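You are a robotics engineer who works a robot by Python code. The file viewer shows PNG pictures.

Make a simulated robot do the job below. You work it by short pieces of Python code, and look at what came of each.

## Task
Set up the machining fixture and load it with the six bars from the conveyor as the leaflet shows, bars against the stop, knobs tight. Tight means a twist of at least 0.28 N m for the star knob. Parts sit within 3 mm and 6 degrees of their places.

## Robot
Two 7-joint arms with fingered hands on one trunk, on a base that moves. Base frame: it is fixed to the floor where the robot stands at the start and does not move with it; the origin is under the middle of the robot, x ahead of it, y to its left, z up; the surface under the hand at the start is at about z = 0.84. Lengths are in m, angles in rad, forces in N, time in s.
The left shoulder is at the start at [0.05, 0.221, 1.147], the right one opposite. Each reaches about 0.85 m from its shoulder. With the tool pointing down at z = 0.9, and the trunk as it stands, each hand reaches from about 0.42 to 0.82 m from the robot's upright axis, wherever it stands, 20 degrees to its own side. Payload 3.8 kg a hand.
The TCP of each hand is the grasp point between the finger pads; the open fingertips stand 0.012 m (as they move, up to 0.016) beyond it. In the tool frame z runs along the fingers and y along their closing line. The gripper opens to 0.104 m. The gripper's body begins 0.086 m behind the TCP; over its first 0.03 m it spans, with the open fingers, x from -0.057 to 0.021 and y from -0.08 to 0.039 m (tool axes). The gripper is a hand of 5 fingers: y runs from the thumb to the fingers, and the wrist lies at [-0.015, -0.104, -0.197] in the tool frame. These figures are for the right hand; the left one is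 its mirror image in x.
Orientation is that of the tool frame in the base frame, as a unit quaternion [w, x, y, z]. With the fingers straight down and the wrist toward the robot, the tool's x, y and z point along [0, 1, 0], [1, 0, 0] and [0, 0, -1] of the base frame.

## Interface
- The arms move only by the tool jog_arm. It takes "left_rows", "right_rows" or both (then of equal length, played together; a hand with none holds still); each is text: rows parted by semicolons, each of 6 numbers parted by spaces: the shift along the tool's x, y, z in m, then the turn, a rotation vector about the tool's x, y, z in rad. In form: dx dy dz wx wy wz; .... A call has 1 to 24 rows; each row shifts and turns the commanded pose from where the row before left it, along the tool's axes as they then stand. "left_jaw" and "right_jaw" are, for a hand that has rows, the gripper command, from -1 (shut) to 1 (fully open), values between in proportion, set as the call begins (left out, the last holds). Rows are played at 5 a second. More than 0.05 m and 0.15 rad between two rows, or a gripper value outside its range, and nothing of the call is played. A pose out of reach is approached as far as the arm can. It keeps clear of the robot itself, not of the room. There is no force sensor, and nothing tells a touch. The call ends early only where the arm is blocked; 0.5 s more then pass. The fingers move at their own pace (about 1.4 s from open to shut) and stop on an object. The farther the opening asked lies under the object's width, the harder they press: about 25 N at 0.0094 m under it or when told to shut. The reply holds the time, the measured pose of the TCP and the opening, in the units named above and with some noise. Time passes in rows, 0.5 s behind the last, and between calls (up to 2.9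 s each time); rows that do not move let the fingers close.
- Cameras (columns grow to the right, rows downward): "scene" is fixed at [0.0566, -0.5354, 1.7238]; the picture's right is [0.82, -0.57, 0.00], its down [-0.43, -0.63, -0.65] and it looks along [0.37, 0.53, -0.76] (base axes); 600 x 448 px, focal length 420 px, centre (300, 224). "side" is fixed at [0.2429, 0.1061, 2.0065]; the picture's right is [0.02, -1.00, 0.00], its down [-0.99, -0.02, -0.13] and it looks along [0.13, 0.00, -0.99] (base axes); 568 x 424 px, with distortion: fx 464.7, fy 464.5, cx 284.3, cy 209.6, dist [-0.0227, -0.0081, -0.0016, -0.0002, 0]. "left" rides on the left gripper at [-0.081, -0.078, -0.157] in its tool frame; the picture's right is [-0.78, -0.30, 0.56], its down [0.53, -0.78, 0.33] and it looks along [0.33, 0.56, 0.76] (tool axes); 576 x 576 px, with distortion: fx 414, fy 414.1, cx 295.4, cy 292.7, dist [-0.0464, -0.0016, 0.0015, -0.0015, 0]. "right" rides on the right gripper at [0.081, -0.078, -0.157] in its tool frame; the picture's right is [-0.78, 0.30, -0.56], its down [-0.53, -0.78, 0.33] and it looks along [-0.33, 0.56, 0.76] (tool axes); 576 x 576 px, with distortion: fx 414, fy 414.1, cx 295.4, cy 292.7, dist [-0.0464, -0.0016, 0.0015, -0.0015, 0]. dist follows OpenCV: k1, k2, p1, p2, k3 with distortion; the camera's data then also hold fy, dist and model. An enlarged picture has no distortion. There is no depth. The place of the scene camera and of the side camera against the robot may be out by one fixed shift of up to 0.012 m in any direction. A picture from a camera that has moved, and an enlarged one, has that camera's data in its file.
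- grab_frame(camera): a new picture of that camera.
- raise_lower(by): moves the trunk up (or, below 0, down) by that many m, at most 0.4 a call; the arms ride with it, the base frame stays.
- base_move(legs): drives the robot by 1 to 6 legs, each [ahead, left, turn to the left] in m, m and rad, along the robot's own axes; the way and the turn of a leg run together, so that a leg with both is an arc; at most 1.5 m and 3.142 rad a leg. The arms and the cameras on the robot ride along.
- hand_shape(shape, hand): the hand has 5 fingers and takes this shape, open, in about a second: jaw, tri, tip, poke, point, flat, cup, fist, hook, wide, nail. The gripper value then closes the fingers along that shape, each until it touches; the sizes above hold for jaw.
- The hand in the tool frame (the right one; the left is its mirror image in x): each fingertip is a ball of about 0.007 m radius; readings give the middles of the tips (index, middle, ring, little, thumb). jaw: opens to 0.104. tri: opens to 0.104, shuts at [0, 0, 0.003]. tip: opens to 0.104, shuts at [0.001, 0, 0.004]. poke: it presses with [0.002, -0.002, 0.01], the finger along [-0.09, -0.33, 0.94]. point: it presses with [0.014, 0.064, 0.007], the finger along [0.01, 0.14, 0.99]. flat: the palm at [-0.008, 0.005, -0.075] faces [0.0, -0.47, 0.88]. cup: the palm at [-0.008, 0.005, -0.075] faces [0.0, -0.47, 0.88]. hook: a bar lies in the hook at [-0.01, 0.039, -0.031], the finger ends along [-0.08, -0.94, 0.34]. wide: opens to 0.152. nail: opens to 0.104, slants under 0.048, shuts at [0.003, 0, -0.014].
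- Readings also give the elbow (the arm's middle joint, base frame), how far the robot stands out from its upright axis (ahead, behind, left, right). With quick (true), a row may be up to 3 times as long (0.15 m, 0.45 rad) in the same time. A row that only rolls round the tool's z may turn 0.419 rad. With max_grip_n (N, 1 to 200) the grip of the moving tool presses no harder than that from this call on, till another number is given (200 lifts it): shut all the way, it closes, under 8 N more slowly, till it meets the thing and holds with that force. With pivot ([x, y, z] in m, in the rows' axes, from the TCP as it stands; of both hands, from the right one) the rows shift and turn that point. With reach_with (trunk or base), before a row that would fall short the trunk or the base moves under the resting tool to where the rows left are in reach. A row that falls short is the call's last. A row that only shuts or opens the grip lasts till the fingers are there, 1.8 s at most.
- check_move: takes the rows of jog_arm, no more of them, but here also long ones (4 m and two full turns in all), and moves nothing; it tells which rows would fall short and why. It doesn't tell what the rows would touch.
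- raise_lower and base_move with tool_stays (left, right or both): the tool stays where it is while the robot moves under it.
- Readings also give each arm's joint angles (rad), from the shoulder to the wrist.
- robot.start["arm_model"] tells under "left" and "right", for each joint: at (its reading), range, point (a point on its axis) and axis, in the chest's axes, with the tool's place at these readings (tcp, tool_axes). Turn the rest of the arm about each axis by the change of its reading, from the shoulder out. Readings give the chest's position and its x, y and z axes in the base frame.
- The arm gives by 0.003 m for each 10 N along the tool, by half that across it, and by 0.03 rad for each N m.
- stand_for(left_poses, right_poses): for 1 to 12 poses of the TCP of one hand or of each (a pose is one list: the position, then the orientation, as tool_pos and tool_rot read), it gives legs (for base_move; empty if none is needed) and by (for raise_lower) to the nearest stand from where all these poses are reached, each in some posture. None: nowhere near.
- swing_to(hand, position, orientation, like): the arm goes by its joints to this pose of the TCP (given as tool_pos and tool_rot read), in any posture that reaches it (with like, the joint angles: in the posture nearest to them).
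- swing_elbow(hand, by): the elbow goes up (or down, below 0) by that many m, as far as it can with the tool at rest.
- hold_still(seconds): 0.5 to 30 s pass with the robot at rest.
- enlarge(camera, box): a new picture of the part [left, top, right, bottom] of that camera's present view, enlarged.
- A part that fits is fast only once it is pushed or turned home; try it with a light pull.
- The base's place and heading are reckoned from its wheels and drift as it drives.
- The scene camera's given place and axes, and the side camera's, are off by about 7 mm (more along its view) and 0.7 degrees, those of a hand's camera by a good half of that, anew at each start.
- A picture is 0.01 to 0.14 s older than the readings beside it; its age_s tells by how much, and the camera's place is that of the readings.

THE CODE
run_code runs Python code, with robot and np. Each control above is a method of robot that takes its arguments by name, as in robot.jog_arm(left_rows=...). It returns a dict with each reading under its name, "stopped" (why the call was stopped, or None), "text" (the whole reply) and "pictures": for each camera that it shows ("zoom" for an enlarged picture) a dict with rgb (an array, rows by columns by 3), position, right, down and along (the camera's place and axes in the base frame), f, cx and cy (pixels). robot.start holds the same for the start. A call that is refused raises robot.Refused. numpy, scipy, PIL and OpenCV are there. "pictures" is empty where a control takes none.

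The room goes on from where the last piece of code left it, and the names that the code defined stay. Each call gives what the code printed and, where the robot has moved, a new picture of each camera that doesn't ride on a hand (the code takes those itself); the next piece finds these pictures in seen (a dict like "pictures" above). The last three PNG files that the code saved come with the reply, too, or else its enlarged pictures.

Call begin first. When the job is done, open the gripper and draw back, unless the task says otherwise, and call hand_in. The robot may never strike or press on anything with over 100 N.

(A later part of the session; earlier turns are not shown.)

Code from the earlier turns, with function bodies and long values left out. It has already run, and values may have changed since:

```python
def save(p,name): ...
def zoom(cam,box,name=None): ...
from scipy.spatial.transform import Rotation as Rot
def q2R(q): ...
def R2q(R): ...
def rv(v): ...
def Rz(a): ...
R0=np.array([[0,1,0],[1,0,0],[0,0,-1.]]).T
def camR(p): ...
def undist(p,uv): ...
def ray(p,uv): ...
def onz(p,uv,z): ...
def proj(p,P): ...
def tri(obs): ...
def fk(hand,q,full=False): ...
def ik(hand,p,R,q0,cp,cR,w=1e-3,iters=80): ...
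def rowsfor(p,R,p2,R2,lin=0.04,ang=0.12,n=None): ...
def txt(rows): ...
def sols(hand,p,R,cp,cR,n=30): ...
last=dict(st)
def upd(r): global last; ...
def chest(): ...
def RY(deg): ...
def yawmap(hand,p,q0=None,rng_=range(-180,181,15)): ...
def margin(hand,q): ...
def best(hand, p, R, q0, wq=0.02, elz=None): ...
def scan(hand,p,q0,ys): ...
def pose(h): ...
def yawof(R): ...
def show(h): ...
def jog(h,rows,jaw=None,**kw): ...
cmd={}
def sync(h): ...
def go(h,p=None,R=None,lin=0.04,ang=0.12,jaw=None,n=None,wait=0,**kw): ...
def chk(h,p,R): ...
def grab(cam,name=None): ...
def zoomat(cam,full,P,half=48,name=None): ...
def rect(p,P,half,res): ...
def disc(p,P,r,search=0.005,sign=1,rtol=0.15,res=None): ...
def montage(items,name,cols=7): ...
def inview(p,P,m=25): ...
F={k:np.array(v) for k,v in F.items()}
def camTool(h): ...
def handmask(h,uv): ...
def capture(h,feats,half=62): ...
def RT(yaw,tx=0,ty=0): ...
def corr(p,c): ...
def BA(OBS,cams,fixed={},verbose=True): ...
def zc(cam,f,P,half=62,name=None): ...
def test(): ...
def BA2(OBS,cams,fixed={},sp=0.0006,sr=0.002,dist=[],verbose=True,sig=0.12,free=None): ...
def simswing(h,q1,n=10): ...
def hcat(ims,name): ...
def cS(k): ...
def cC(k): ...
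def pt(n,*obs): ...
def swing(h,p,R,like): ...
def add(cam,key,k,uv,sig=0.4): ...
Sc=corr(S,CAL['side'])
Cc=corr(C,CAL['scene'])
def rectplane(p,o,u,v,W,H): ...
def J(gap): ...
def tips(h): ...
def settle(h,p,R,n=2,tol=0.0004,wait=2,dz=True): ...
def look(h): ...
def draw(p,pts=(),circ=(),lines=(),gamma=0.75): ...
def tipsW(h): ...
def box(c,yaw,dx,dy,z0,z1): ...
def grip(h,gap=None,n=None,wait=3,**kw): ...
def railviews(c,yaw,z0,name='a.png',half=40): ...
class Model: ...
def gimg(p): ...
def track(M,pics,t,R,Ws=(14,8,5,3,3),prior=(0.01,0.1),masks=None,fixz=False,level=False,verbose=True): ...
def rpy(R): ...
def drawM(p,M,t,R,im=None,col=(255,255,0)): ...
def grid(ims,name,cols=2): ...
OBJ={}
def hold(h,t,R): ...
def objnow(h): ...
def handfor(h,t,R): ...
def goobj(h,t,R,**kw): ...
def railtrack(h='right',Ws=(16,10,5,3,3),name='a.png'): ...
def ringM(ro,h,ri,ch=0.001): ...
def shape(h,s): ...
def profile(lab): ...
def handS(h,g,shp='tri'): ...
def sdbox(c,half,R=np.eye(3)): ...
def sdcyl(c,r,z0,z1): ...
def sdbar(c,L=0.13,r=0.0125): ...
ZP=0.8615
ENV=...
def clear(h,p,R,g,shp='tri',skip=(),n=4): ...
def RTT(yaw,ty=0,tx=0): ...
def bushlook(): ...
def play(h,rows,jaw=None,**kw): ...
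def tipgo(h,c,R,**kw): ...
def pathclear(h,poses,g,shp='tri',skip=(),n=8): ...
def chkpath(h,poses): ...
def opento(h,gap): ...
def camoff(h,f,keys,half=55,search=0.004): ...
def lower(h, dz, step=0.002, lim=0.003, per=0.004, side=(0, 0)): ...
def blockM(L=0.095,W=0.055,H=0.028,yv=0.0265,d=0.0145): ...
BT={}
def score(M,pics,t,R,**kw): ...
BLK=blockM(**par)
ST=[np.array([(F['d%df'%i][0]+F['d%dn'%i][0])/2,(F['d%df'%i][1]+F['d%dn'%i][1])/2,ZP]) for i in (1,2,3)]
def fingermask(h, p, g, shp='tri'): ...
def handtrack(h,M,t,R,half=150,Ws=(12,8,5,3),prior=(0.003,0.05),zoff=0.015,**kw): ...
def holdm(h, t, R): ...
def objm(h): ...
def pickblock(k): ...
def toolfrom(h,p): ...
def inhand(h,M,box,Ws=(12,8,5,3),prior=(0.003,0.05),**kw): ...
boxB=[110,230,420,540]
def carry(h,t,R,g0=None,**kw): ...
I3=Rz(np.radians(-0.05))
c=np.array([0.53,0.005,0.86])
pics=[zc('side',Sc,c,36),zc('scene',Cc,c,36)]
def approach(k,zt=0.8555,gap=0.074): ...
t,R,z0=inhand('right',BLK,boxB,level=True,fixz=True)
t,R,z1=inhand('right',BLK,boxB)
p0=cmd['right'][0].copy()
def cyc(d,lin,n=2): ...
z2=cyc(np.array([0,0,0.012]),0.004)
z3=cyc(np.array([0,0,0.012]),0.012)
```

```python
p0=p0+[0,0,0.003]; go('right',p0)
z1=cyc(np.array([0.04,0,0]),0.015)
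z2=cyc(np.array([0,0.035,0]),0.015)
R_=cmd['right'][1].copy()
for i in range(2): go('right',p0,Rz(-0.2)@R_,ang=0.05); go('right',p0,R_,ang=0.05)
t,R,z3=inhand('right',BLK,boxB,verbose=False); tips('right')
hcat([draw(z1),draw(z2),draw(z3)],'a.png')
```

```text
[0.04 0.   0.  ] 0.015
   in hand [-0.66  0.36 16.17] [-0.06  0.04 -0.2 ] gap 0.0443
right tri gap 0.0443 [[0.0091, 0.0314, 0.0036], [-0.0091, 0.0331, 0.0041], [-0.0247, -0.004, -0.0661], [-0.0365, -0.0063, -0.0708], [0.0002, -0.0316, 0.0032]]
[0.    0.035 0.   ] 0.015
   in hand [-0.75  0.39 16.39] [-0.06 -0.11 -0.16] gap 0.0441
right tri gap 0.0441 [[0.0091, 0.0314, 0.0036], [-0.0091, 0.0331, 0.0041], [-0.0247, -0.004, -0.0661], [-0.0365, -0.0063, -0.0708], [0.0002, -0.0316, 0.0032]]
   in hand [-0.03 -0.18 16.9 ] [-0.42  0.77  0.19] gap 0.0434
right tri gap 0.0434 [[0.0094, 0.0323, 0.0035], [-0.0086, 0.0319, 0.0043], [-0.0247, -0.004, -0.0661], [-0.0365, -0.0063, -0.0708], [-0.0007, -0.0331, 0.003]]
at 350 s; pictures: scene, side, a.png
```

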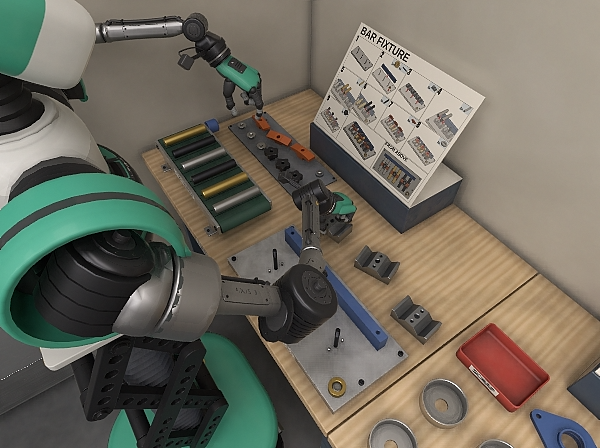

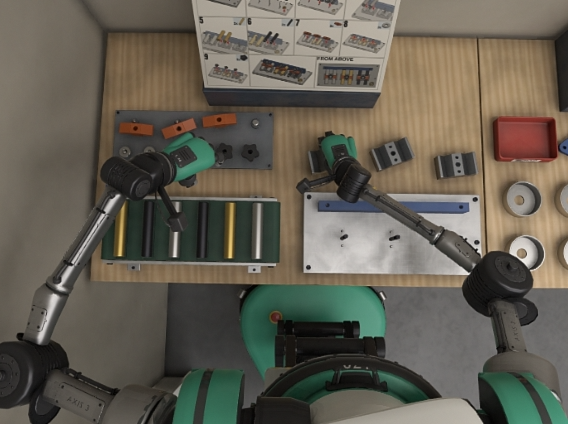

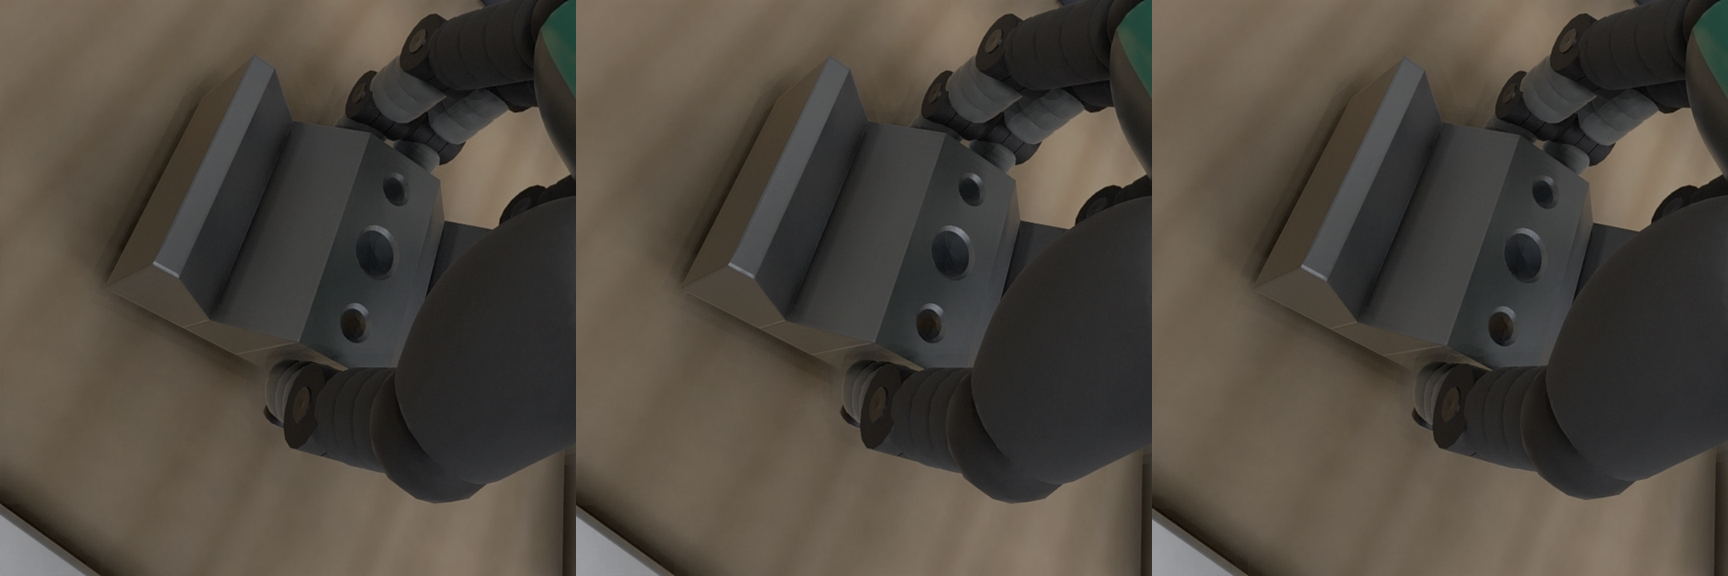

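```python
def smooth(h,p2,R2,v=0.008,w=0.035,wait=1):
    # eased rows: slow start and slow stop
    p,R=cmd[h]; dp=np.asarray(p2)-p; wv=Rot.from_matrix(R.T@R2).as_rotvec()
    n=int(np.ceil(max(np.linalg.norm(dp)/v,np.linalg.norm(wv)/w)))+2
    k=np.ones(n); 
    if n>2: k[0]=k[-1]=0.35
    if n>5: k[1]=k[-2]=0.7
    k/=k.sum(); rows=[]; Rc=R.copy()
    for s in k: rows.append(np.r_[Rc.T@dp*s,wv*s]); Rc=Rc@rv(wv*s)
    return play(h,rows+[np.zeros(6)]*wait)
def legs(h,M,box,way,seg=0.04,maxslip=0.003,v=0.008,**kw):
    a0=OBJ[h][0].copy(); z=None
    for t1,R1 in way:
        t0,R0_=objnow(h); n=max(1,int(np.ceil(np.linalg.norm(np.asarray(t1)-t0)/seg-1e-6))); wv=Rot.from_matrix(R1@R0_.T).as_rotvec()
        for s in np.arange(1,n+1)/n:
            a1=OBJ[h][0].copy(); smooth(h,*handfor(h,t0+(np.asarray(t1)-t0)*s,rv(wv*s)@R0_),v=v)
            t,R,z=inhand(h,M,box,verbose=False,**kw)
            if np.linalg.norm(OBJ[h][0]-a1)>maxslip or np.linalg.norm(OBJ[h][0]-a0)>2*maxslip:
                hcat([drawM(z,M,t,R)],'a.png'); raise RuntimeError('slipping at %s'%t)
    return t,R,z
def blockway(i):
    s=ST[i]; t,R=objnow('right')
    return [((0.485,s[1],0.852),I3),((0.475,s[1],0.918),I3),((0.385,s[1],0.925),I3),((0.378,s[1],0.952),I3),((s[0],s[1],0.952),I3)]
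t,R,z=legs('right',BLK,boxB,blockway(0)[:2]); show('right'); hcat([drawM(z,BLK,t,R)],'a.png')
```

```text
in hand [ 0.14 -0.24 17.05] [-0.03 -0.06  0.53] gap 0.0434
   in hand [-0.19 -0.23 17.04] [ 0.03 -0.   -0.26] gap 0.0434
   in hand [-0.21 -0.23 17.19] [ 0.04 -0.    0.01] gap 0.0434
   in hand [-0.4   0.07 17.63] [-0.28 -0.12 -0.06] gap 0.0434
right [ 0.4743 -0.0319  0.9363] yaw -0.16 tilt -1.13 0.81 gap 0.0434 q [ 0.81  0.48 -1.29  1.7   0.3  -1.32  1.22] t 356.8
at 357 s; pictures: scene, side, a.png
```

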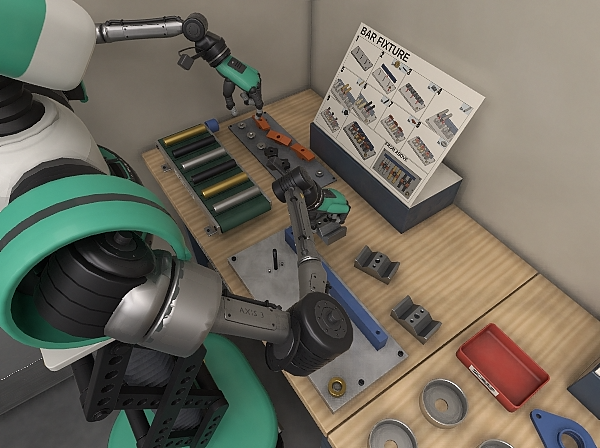

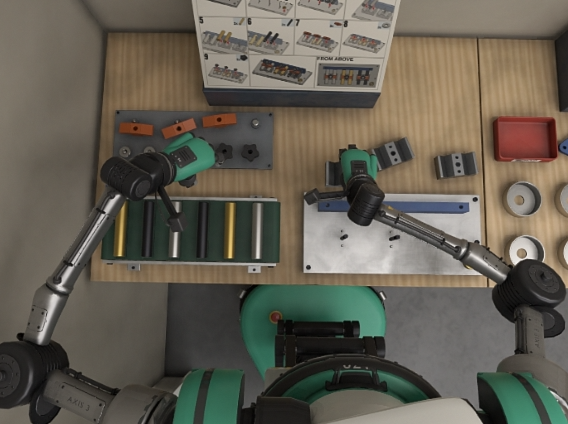

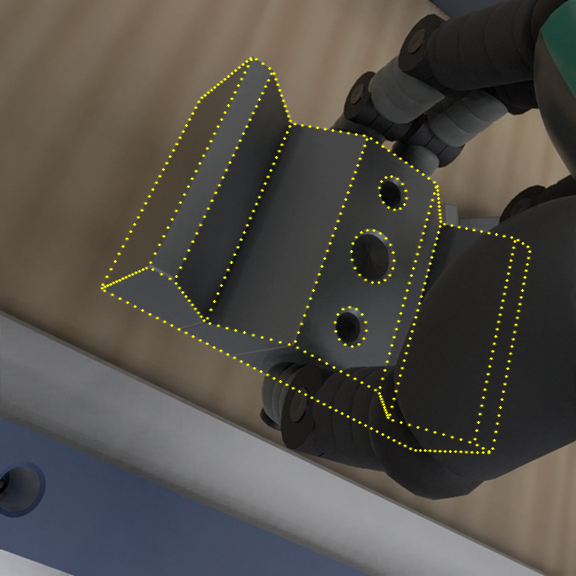

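```python
def blockway(i):
    s=ST[i]
    return [((0.485,s[1],0.852),I3),((0.475,s[1],0.918),I3),((0.41,s[1],0.930),I3),((0.385,s[1],0.952),I3),((s[0],s[1],0.950),I3)]
def blocklook(i,name='a.png',fixed=True):
    t,R,z=inhand('right',BLK,boxB,verbose=False); f=look('right')
    off=camoff('right',f,['d%df'%(i+1),'d%dn'%(i+1)])
    ims=[drawM(f,BLK,t,R,draw(f,circ=[(F['st%d'%(i+1)],0.004),(ST[i],0.005)])),drawM(z,BLK,t,R)]
    if off is not None: t=t-off
    print('hand cam: err mm',np.round((t-ST[i])*1e3,2),np.round(rpy(R),2))
    t2=R2=None
    if fixed:
        pics=[zc('side',Sc,t+[0,0,0.015],30),zc('scene',Cc,t+[0,0,0.015],34)]
        t2,R2=track(BLK,pics,t,R,Ws=(10,6,4,3),prior=(0.002,0.01)); print('fixed cams: err mm',np.round((t2-ST[i])*1e3,2))
        ims+=[drawM(p,BLK,t2,R2) for p in pics]
    grid(ims,name); return t,R,t2,R2
legs('right',BLK,boxB,blockway(0)[2:]); play('right',[np.zeros(6)]*2); show('right')
t,R,t2,R2=blocklook(0)
```

```text
in hand [-1.03  0.08 17.6 ] [ 0.09  0.77 -1.87] gap 0.0432
   in hand [ 0.05 -0.2  17.54] [0.02 0.19 1.86] gap 0.0433
   in hand [ 0.04  0.02 17.8 ] [-0.21  0.06  0.01] gap 0.0433
   in hand [ 0.06  0.01 17.84] [ 0.04  0.01 -0.  ] gap 0.0433
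   in hand [ 0.11  0.04 17.83] [-0.04 -0.01  0.04] gap 0.0433
right [ 0.328  -0.0317  0.9694] yaw -0.32 tilt -2.10 0.98 gap 0.0433 q [ 0.67  0.6  -1.38  2.21  0.14 -1.66  1.4 ] t 365.9
   in hand [ 0.1   0.04 17.83] [-0.02  0.03 -0.06] gap 0.0433
    d1f [-3.55 -1.8 ] score 0.14
    d1n [0.68 0.13] score 0.64
hand cam: err mm [-0.54  0.69 90.15] [-0.16  0.11 -0.29]
track [ 0.3273 -0.0308  0.9523] rot deg [0.31 0.13 0.14]  inl ['171/509', '241/509']
fixed cams: err mm [-0.57  0.77 90.82]
at 366 s; pictures: scene, side, a.png
```

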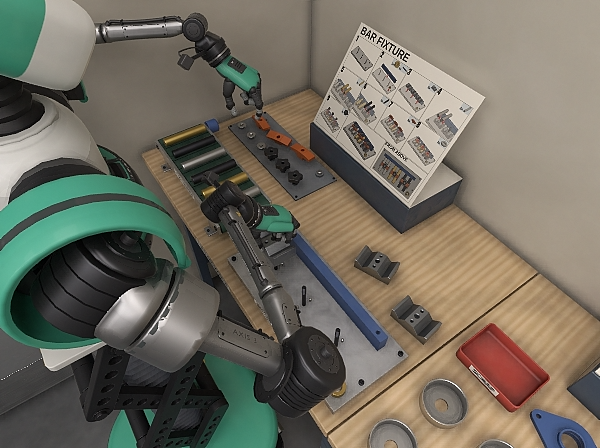

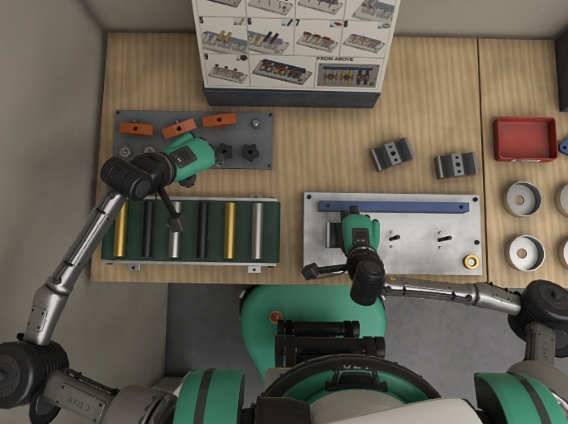

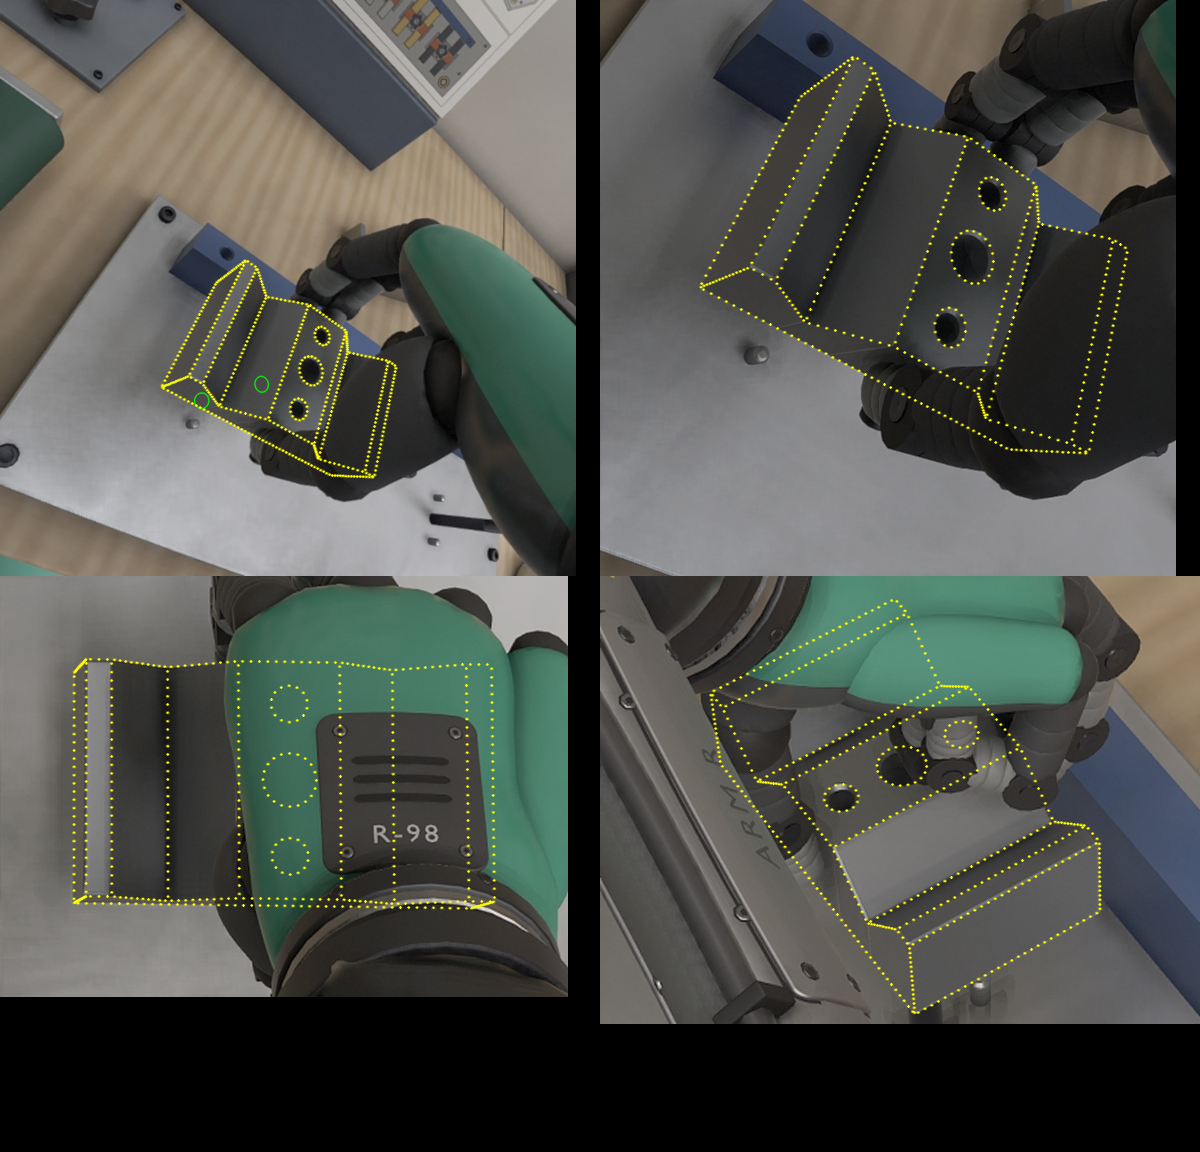

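```python
def fixedblock(i,t,R,name='a.png'):
    pics=[zc('side',Sc,t+[0,0,0.015],30),zc('scene',Cc,t+[0,0,0.015],34)]
    t2,R2=track(BLK,pics,t,R,Ws=(10,6,4,3),prior=(0.002,0.01)); print('fixed cams: err mm',np.round((t2-ST[i])*1e3,2))
    return t2,R2,[drawM(p,BLK,t2,R2) for p in pics]
def nudge(h,d,w=(0,0,0),about=None,lin=0.002,wait=2):
    p,R=cmd[h]; W=rv(np.radians(w)); c=p if about is None else np.asarray(about)
    return go(h,c+W@(p-c)+np.asarray(d),W@R,lin=lin,ang=0.02,wait=wait)
e=ST[0]-t2; nudge('right',[e[0],e[1],-0.010],(-0.1,-0.1,0),about=t2)
t,R,z=inhand('right',BLK,boxB,verbose=False); t2,R2,ims=fixedblock(0,t,R)
e=ST[0]-t2
assert np.linalg.norm(e[:2])<0.002
nudge('right',[0.7*e[0],0.7*e[1],0],wait=1)
ok=lower('right',0.016,step=0.0015)
t,R,z=inhand('right',BLK,boxB,verbose=False); t2,R2,ims=fixedblock(0,t,R); grid([drawM(z,BLK,t,R)]+ims,'a.png',3)
```

```text
in hand [-0.16  0.07 17.8 ] [ 0.02 -0.04 -0.51] gap 0.0433
track [ 0.3278 -0.0322  0.9425] rot deg [0.27 0.22 0.74]  inl ['174/509', '252/509']
fixed cams: err mm [-0.12 -0.56 80.95]
  down 0.0040 z 0.9557 lag 0.0011 gap 0.0433 [ 0.3285 -0.0311]
  down 0.0080 z 0.9505 lag -0.0001 gap 0.0436 [ 0.3286 -0.0311]
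  down 0.0120 z 0.9469 lag 0.0003 gap 0.0439 [ 0.3305 -0.032 ]
  down 0.0160 z 0.9430 lag 0.0004 gap 0.0437 [ 0.328  -0.0329]
   in hand [ 0.02  0.17 17.95] [-0.39  0.14  0.68] gap 0.0437
track [ 0.3275 -0.0319  0.926 ] rot deg [ 0.33  0.29 -0.15]  inl ['184/509', '240/509']
fixed cams: err mm [-0.46 -0.29 64.5 ]
at 373 s; pictures: scene, side, a.png
```

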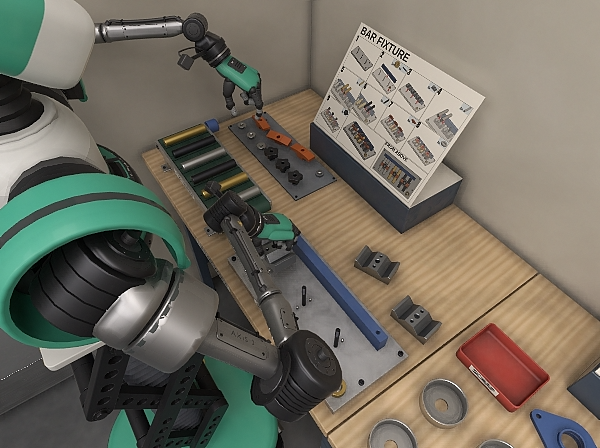

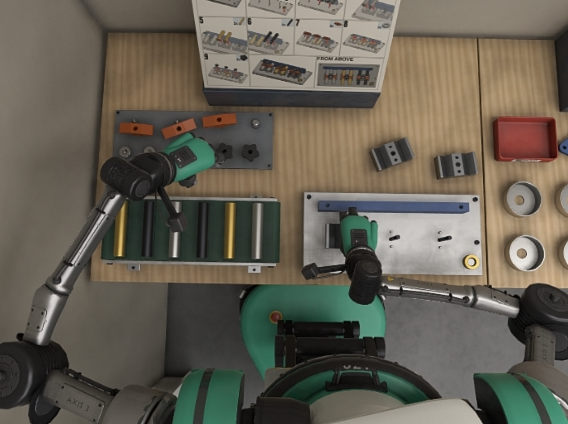

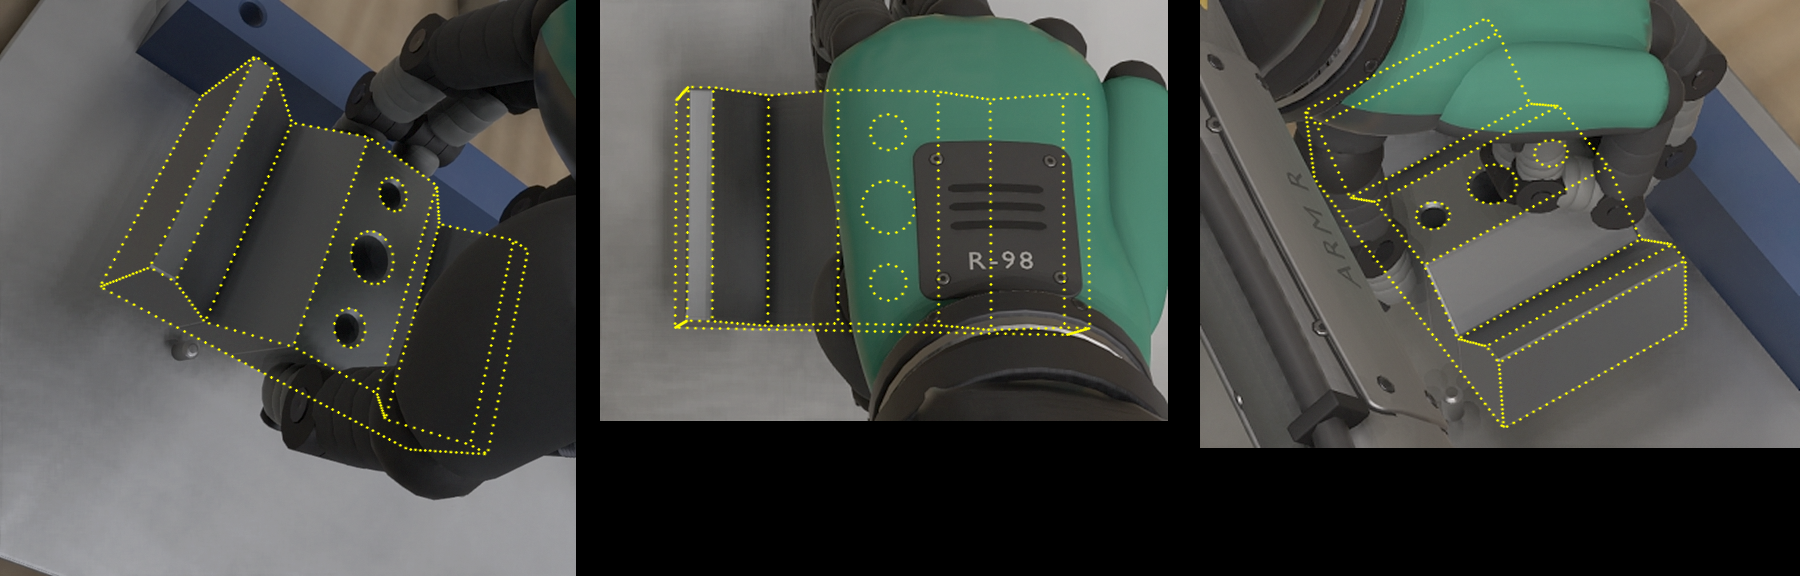

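```python
ok=lower('right',t2[2]-0.876,step=0.003,per=0.012,lim=0.004)
t,R,z=inhand('right',BLK,boxB,verbose=False); t2,R2,ims=fixedblock(0,t,R)
yw=rpy(R2)[2]
if ok:
    nudge('right',[0,0,0],(0,0,-yw*0.8),about=t2,wait=1)
    ok=lower('right',t2[2]-ZP+0.004,step=0.0015,per=0.004,lim=0.0045)
t,R,z=inhand('right',BLK,boxB,verbose=False); t2,R2,ims=fixedblock(0,t,R); grid([drawM(z,BLK,t,R)]+ims,'a.png',3)
```

```text
down 0.0120 z 0.9329 lag 0.0019 gap 0.0437 [ 0.3296 -0.0308]
  down 0.0240 z 0.9189 lag -0.0001 gap 0.0437 [ 0.3285 -0.0322]
  down 0.0360 z 0.9072 lag 0.0002 gap 0.0438 [ 0.3276 -0.0324]
  down 0.0480 z 0.8960 lag 0.0010 gap 0.0438 [ 0.3291 -0.0327]
  down 0.0500 z 0.8925 lag -0.0005 gap 0.0438 [ 0.3291 -0.0313]
   in hand [ 0.14  0.3  19.37] [ 0.16  0.02 -0.47] gap 0.0438
track [ 0.3273 -0.0316  0.8746] rot deg [0.09 0.06 0.22]  inl ['155/446', '225/509']
fixed cams: err mm [-0.63 -0.03 13.07]
  down 0.0040 z 0.8896 lag 0.0011 gap 0.0443 [ 0.3293 -0.0328]
  down 0.0080 z 0.8847 lag 0.0002 gap 0.0440 [ 0.3287 -0.0309]
  down 0.0120 z 0.8825 lag 0.0020 gap 0.0437 [ 0.3286 -0.0312]
  down 0.0160 z 0.8806 lag 0.0041 gap 0.0443 [ 0.3284 -0.0314]
  down 0.0171 z 0.8804 lag 0.0050 gap 0.0445 [ 0.3284 -0.0314]
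   in hand [ 0.1   0.56 18.91] [0.3  0.13 0.2 ] gap 0.0445
track [ 0.3277 -0.0313  0.8633] rot deg [ 0.66  0.15 -0.05]  inl ['162/446', '224/509']
fixed cams: err mm [-0.24  0.34  1.79]
at 383 s; pictures: scene, side, a.png
```

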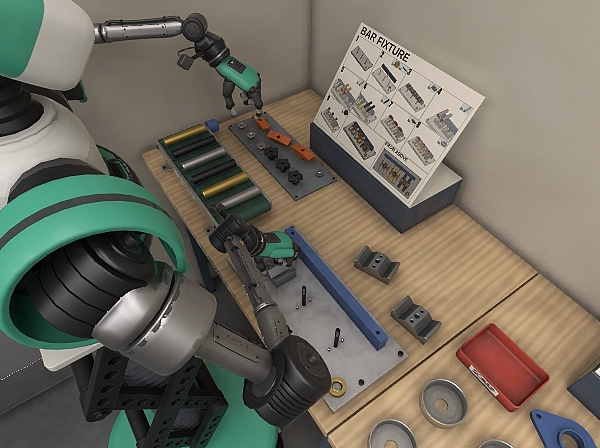

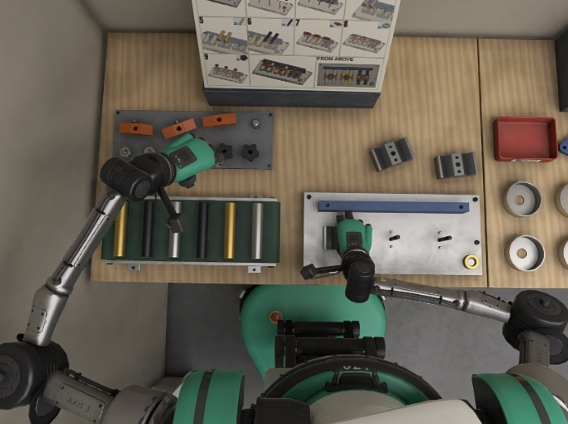

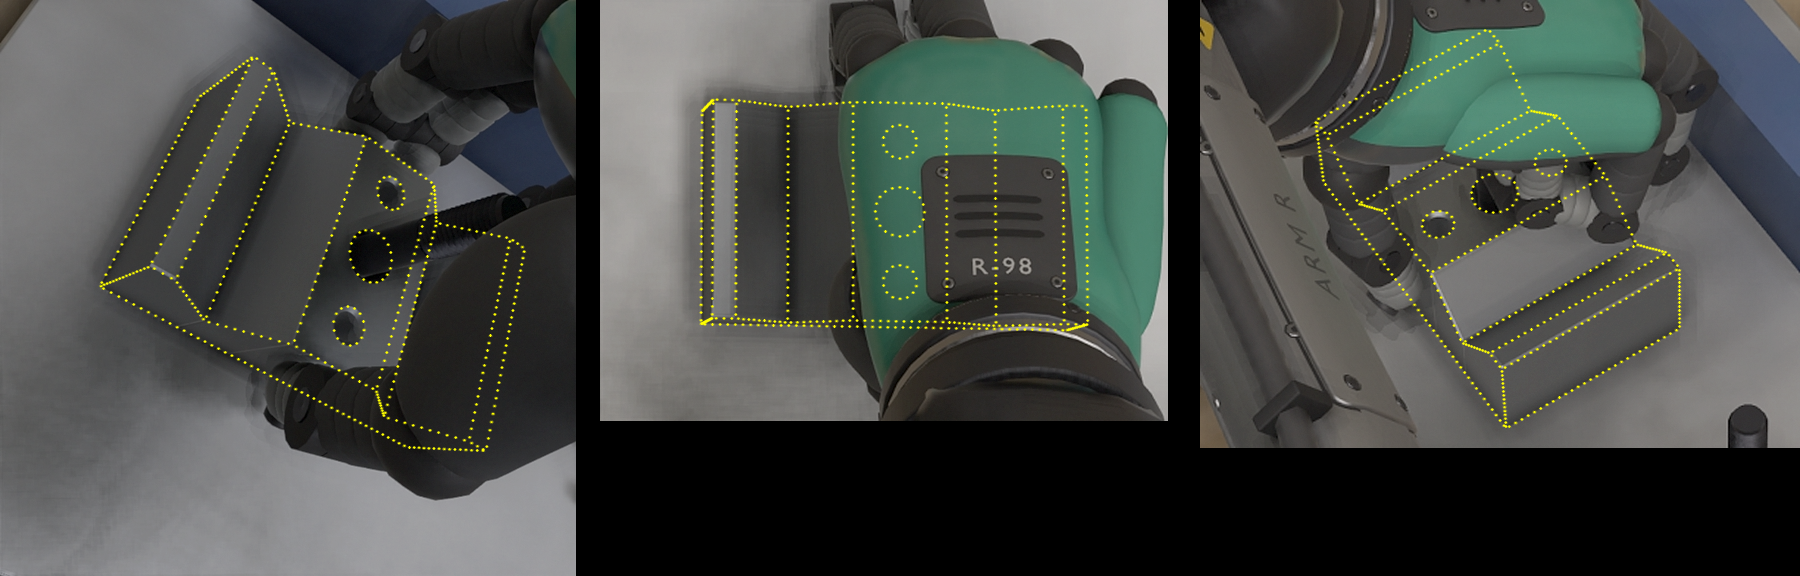

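```python
def releaseblock(i):
    go('right',cmd['right'][0]+[0,0,0.003],lin=0.002,wait=1)
    opento('right',0.064)
    go('right',cmd['right'][0]+[0,0,0.03],lin=0.008); go('right',cmd['right'][0]+[0,0,0.07],lin=0.02)
    ENV['b%d'%(i+1)]=sdbox(ST[i]+[0,0,0.015],(0.028,0.048,0.015))
def getblock(k):
    t,R=approach(k)
    grip('right',n=200,wait=4); holdm('right',t,R); t,R,z0=inhand('right',BLK,boxB,level=True,fixz=True,verbose=False)
    go('right',cmd['right'][0]+[0,0,0.011],lin=0.003,wait=2); t,R,z1=inhand('right',BLK,boxB,verbose=False); tips('right')
    hcat([drawM(z1,BLK,t,R)],'a.png')
releaseblock(0)
getblock('b2')
t,R,ims=fixedblock(0,ST[0],I3); hcat(ims,'b.png')
```

```text
right tri gap 0.0659 [[0.0077, 0.0388, 0.005], [-0.0089, 0.0404, 0.004], [-0.0244, -0.0067, -0.0561], [-0.0369, -0.0096, -0.0616], [0.0005, -0.0396, 0.0034]]
track [ 0.5424 -0.1587  0.84  ] rot deg [-0.    0.   21.02]  inl ['356/410']
seen off [-0.0008 -0.0001  0.    ]
right [ 0.5426 -0.1587  0.8559] yaw 21.19 tilt -0.25 0.03 gap 0.0755 q [ 0.8   0.66 -1.27  1.32  0.73 -0.64  0.48] t 395.2
right tri gap 0.0467 [[0.0091, 0.0344, 0.0041], [-0.008, 0.034, 0.0043], [-0.025, -0.0043, -0.0657], [-0.0371, -0.0051, -0.0704], [-0.0006, -0.0315, 0.003]]
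   in hand [-0.61  1.49 15.8 ] [-0.   -0.   -0.04] gap 0.0467
   in hand [-0.59  1.54 17.73] [-0.25  0.52  0.03] gap 0.0453
right tri gap 0.0453 [[0.0091, 0.0344, 0.0041], [-0.008, 0.034, 0.0043], [-0.025, -0.0043, -0.0657], [-0.0371, -0.0051, -0.0704], [0.0011, -0.0304, 0.003]]
track [ 0.3277 -0.0314  0.863 ] rot deg [ 0.41  0.1  -0.1 ]  inl ['408/509', '444/509']
fixed cams: err mm [-0.21  0.23  1.45]
at 401 s; pictures: scene, side, a.png, b.png
```

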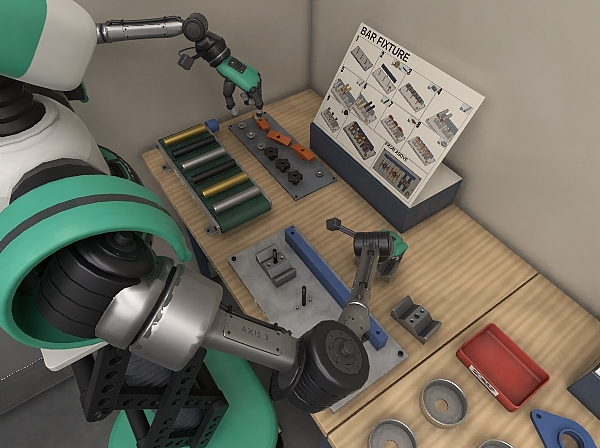

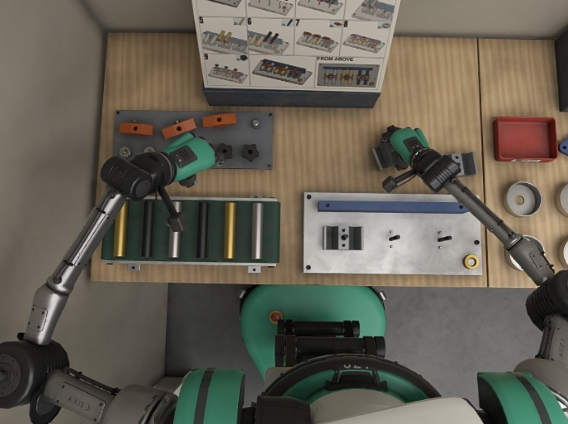

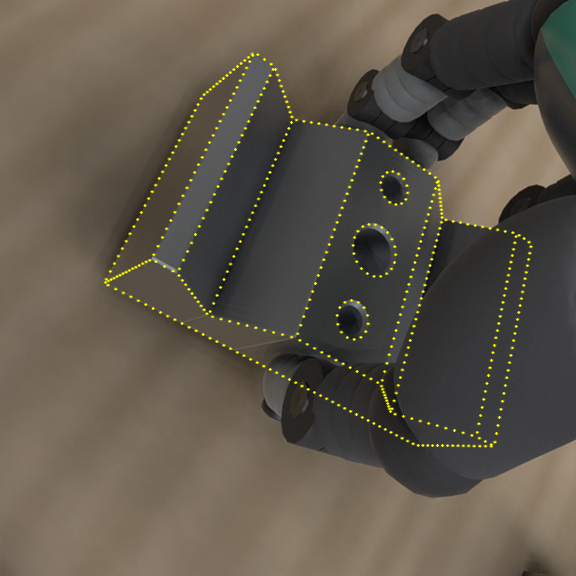

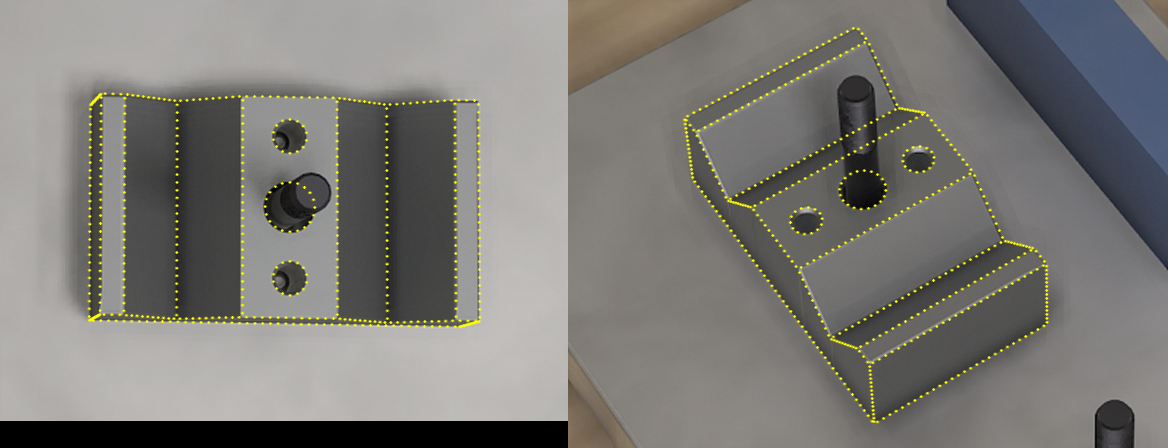

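```python
legs('right',BLK,boxB,blockway(1)); play('right',[np.zeros(6)]*2); show('right')
t,R,t2,R2=blocklook(1)
```

```text
in hand [-0.61  1.54 17.85] [-0.08 -0.03  0.01] gap 0.0452
   in hand [-0.98  1.47 17.85] [-0.04 -0.06  0.41] gap 0.0448
   in hand [-1.19  1.55 18.08] [ 0.14  0.45 -1.02] gap 0.0443
   in hand [-1.27  1.88 18.48] [-0.29  0.02  0.02] gap 0.0443
   in hand [-0.66  1.78 18.56] [-0.06  0.14  1.05] gap 0.0444
   in hand [-0.44  1.51 18.5 ] [ 0.13  0.19 -0.41] gap 0.0443
   in hand [-0.51  1.75 18.79] [-0.23  0.02 -0.07] gap 0.0443
   in hand [-0.53  1.77 18.86] [-0.01 -0.   -0.05] gap 0.0443
   in hand [-0.69  1.78 18.91] [ 0.01  0.26 -0.66] gap 0.0442
right [ 0.3268 -0.1522  0.9712] yaw -0.16 tilt -1.13 0.97 gap 0.0442 q [ 0.49  1.07 -1.16  2.4   0.22 -1.36  1.31] t 417.2
   in hand [-0.71  1.79 18.93] [-0.   -0.02  0.02] gap 0.0442
    d2f [-0.73 -1.22] score 0.15
    d2n [ 0.36 -1.31] score 0.62
hand cam: err mm [-0.77 -0.93 91.27] [0.16 0.29 0.49]
track [ 0.3268 -0.1522  0.953 ] rot deg [0.65 0.39 0.98]  inl ['218/509', '212/493']
fixed cams: err mm [-0.97 -0.65 91.55]
at 417 s; pictures: scene, side, a.png
```

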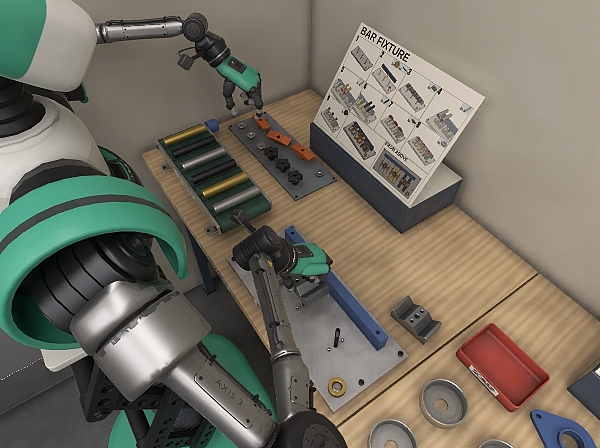

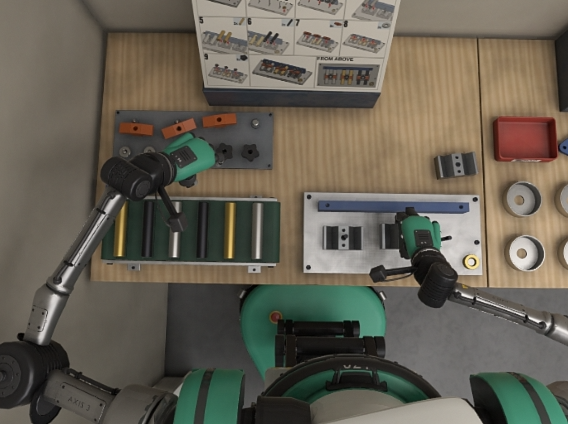

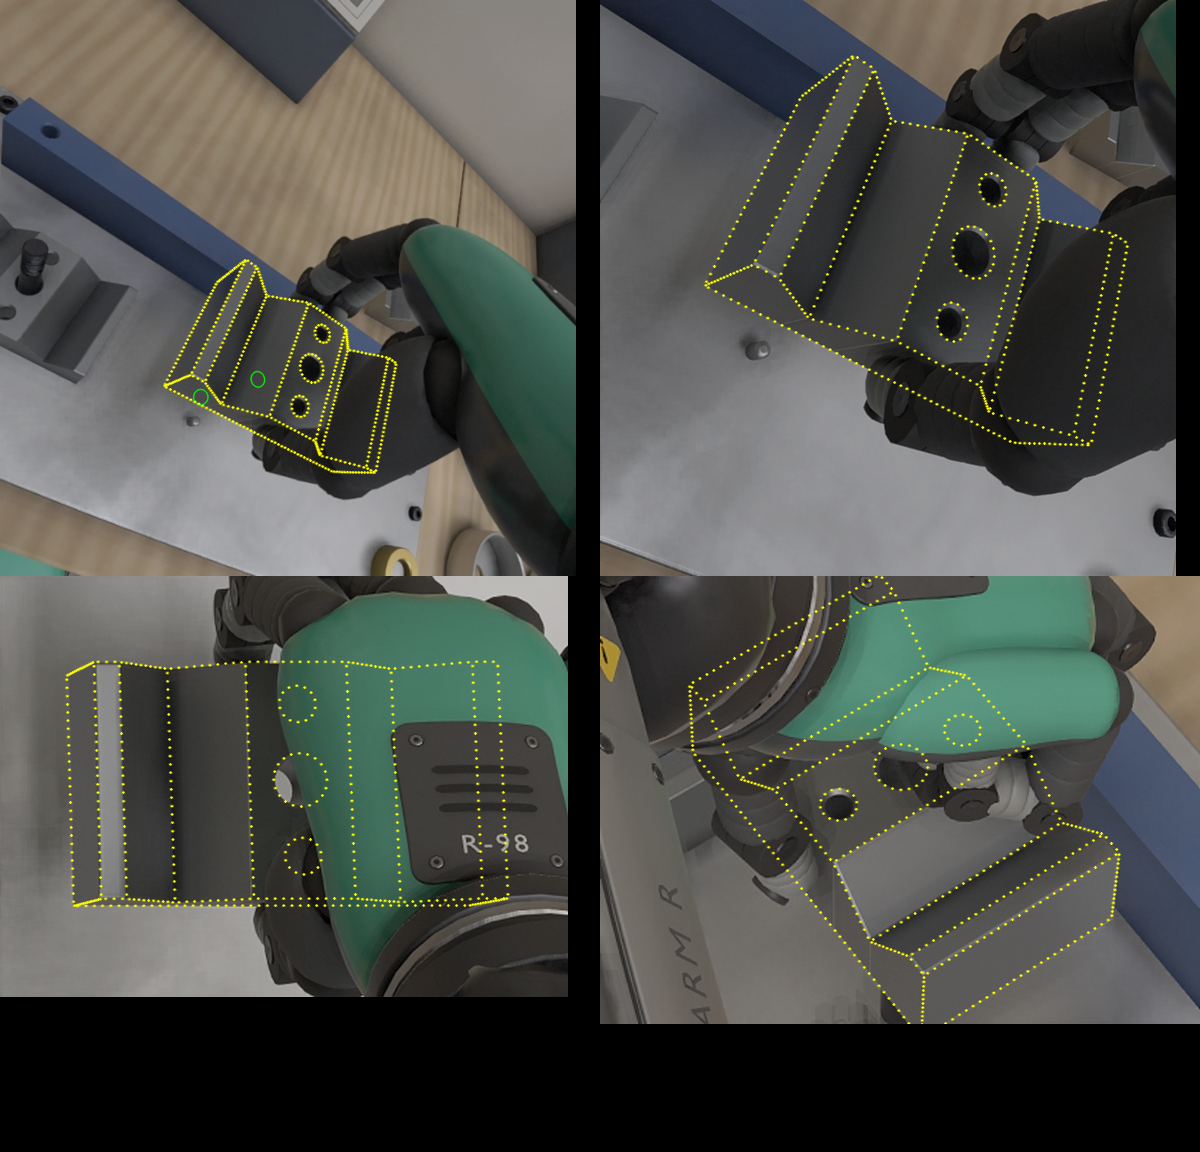

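```python
def seatblock(i,t2,R2):
    e=ST[i]-t2; r=rpy(R2); nudge('right',[e[0],e[1],0.9425-t2[2]],(-0.5*(r[0]-0.3),-0.5*(r[1]-0.1),-0.7*r[2]),about=t2)
    for it in range(3):
        t,R,z=inhand('right',BLK,boxB,verbose=False); t2,R2,ims=fixedblock(i,t,R); e=ST[i]-t2
        assert np.linalg.norm(e[:2])<0.003
        if np.linalg.norm(e[:2])<0.0008: break
        nudge('right',[0.8*e[0],0.8*e[1],0])
    ok=lower('right',0.016,step=0.0015)
    t,R,z=inhand('right',BLK,boxB,verbose=False); t2,R2,ims=fixedblock(i,t,R)
    if ok and t2[2]<0.931:
        ok=lower('right',t2[2]-0.877,step=0.003,per=0.012,lim=0.004)
        t,R,z=inhand('right',BLK,boxB,verbose=False); t2,R2,ims=fixedblock(i,t,R)
        if ok:
            nudge('right',[0,0,0],(0,0,-rpy(R2)[2]*0.8),about=t2,wait=1)
            lower('right',t2[2]-ZP+0.004,step=0.0015,per=0.004,lim=0.0045)
            t,R,z=inhand('right',BLK,boxB,verbose=False); t2,R2,ims=fixedblock(i,t,R)
    grid([drawM(z,BLK,t,R)]+ims,'a.png',3); return t2,R2
t2,R2=seatblock(1,t2,R2)
```

```text
in hand [-0.61  1.84 18.88] [-0.15  0.06  0.  ] gap 0.0442
track [ 0.3271 -0.1504  0.9418] rot deg [ 0.5   0.17 -0.02]  inl ['215/509', '209/494']
fixed cams: err mm [-0.64  1.21 80.31]
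   in hand [-0.13  1.6  18.86] [-0.08  0.72  1.07] gap 0.0442
track [ 0.3283 -0.1506  0.9421] rot deg [ 1.53  0.1  -0.95]  inl ['216/509', '201/493']
fixed cams: err mm [ 0.53  1.   80.61]
   in hand [-0.09  1.65 18.83] [0.   0.01 0.11] gap 0.0442
track [ 0.3278 -0.1514  0.942 ] rot deg [ 1.5   0.03 -1.13]  inl ['213/509', '212/494']
fixed cams: err mm [ 0.05  0.22 80.51]
  down 0.0040 z 0.9570 lag 0.0004 gap 0.0442 [ 0.3287 -0.1528]
  down 0.0080 z 0.9521 lag -0.0005 gap 0.0442 [ 0.3272 -0.1534]
  down 0.0120 z 0.9486 lag -0.0000 gap 0.0442 [ 0.3271 -0.1513]
  down 0.0160 z 0.9452 lag 0.0006 gap 0.0437 [ 0.327  -0.1516]
   in hand [ 0.24  1.82 18.93] [-0.12  1.24 -0.16] gap 0.0437
track [ 0.3274 -0.151   0.9269] rot deg [ 2.91  0.23 -1.03]  inl ['230/509', '207/493']
fixed cams: err mm [-0.34  0.64 65.45]
  down 0.0120 z 0.9327 lag -0.0005 gap 0.0437 [ 0.3272 -0.1515]
  down 0.0240 z 0.9204 lag -0.0008 gap 0.0437 [ 0.3268 -0.1502]
  down 0.0360 z 0.9086 lag -0.0006 gap 0.0437 [ 0.3264 -0.1519]
  down 0.0480 z 0.8961 lag -0.0011 gap 0.0438 [ 0.3271 -0.1522]
  down 0.0499 z 0.8943 lag -0.0010 gap 0.0441 [ 0.3265 -0.151 ]
   in hand [ 0.3   1.79 20.19] [ 0.32 -1.85 -0.61] gap 0.0441
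track [ 0.327  -0.1515  0.8747] rot deg [ 0.04  0.35 -0.58]  inl ['249/509', '197/504']
fixed cams: err mm [-0.75  0.09 13.17]
  down 0.0040 z 0.8909 lag 0.0006 gap 0.0439 [ 0.3275 -0.1507]
  down 0.0080 z 0.8872 lag 0.0009 gap 0.0439 [ 0.3262 -0.1533]
  down 0.0120 z 0.8831 lag 0.0008 gap 0.0439 [ 0.3286 -0.1533]
  down 0.0160 z 0.8820 lag 0.0037 gap 0.0437 [ 0.3278 -0.152 ]
  down 0.0172 z 0.8817 lag 0.0046 gap 0.0443 [ 0.3278 -0.1519]
   in hand [ 0.67  1.9  19.97] [-0.04 -0.09  0.7 ] gap 0.0443
track [ 0.3275 -0.1511  0.8628] rot deg [ 0.28  0.25 -0.9 ]  inl ['244/509', '209/506']
fixed cams: err mm [-0.2   0.52  1.25]
at 435 s; pictures: scene, side, a.png
```

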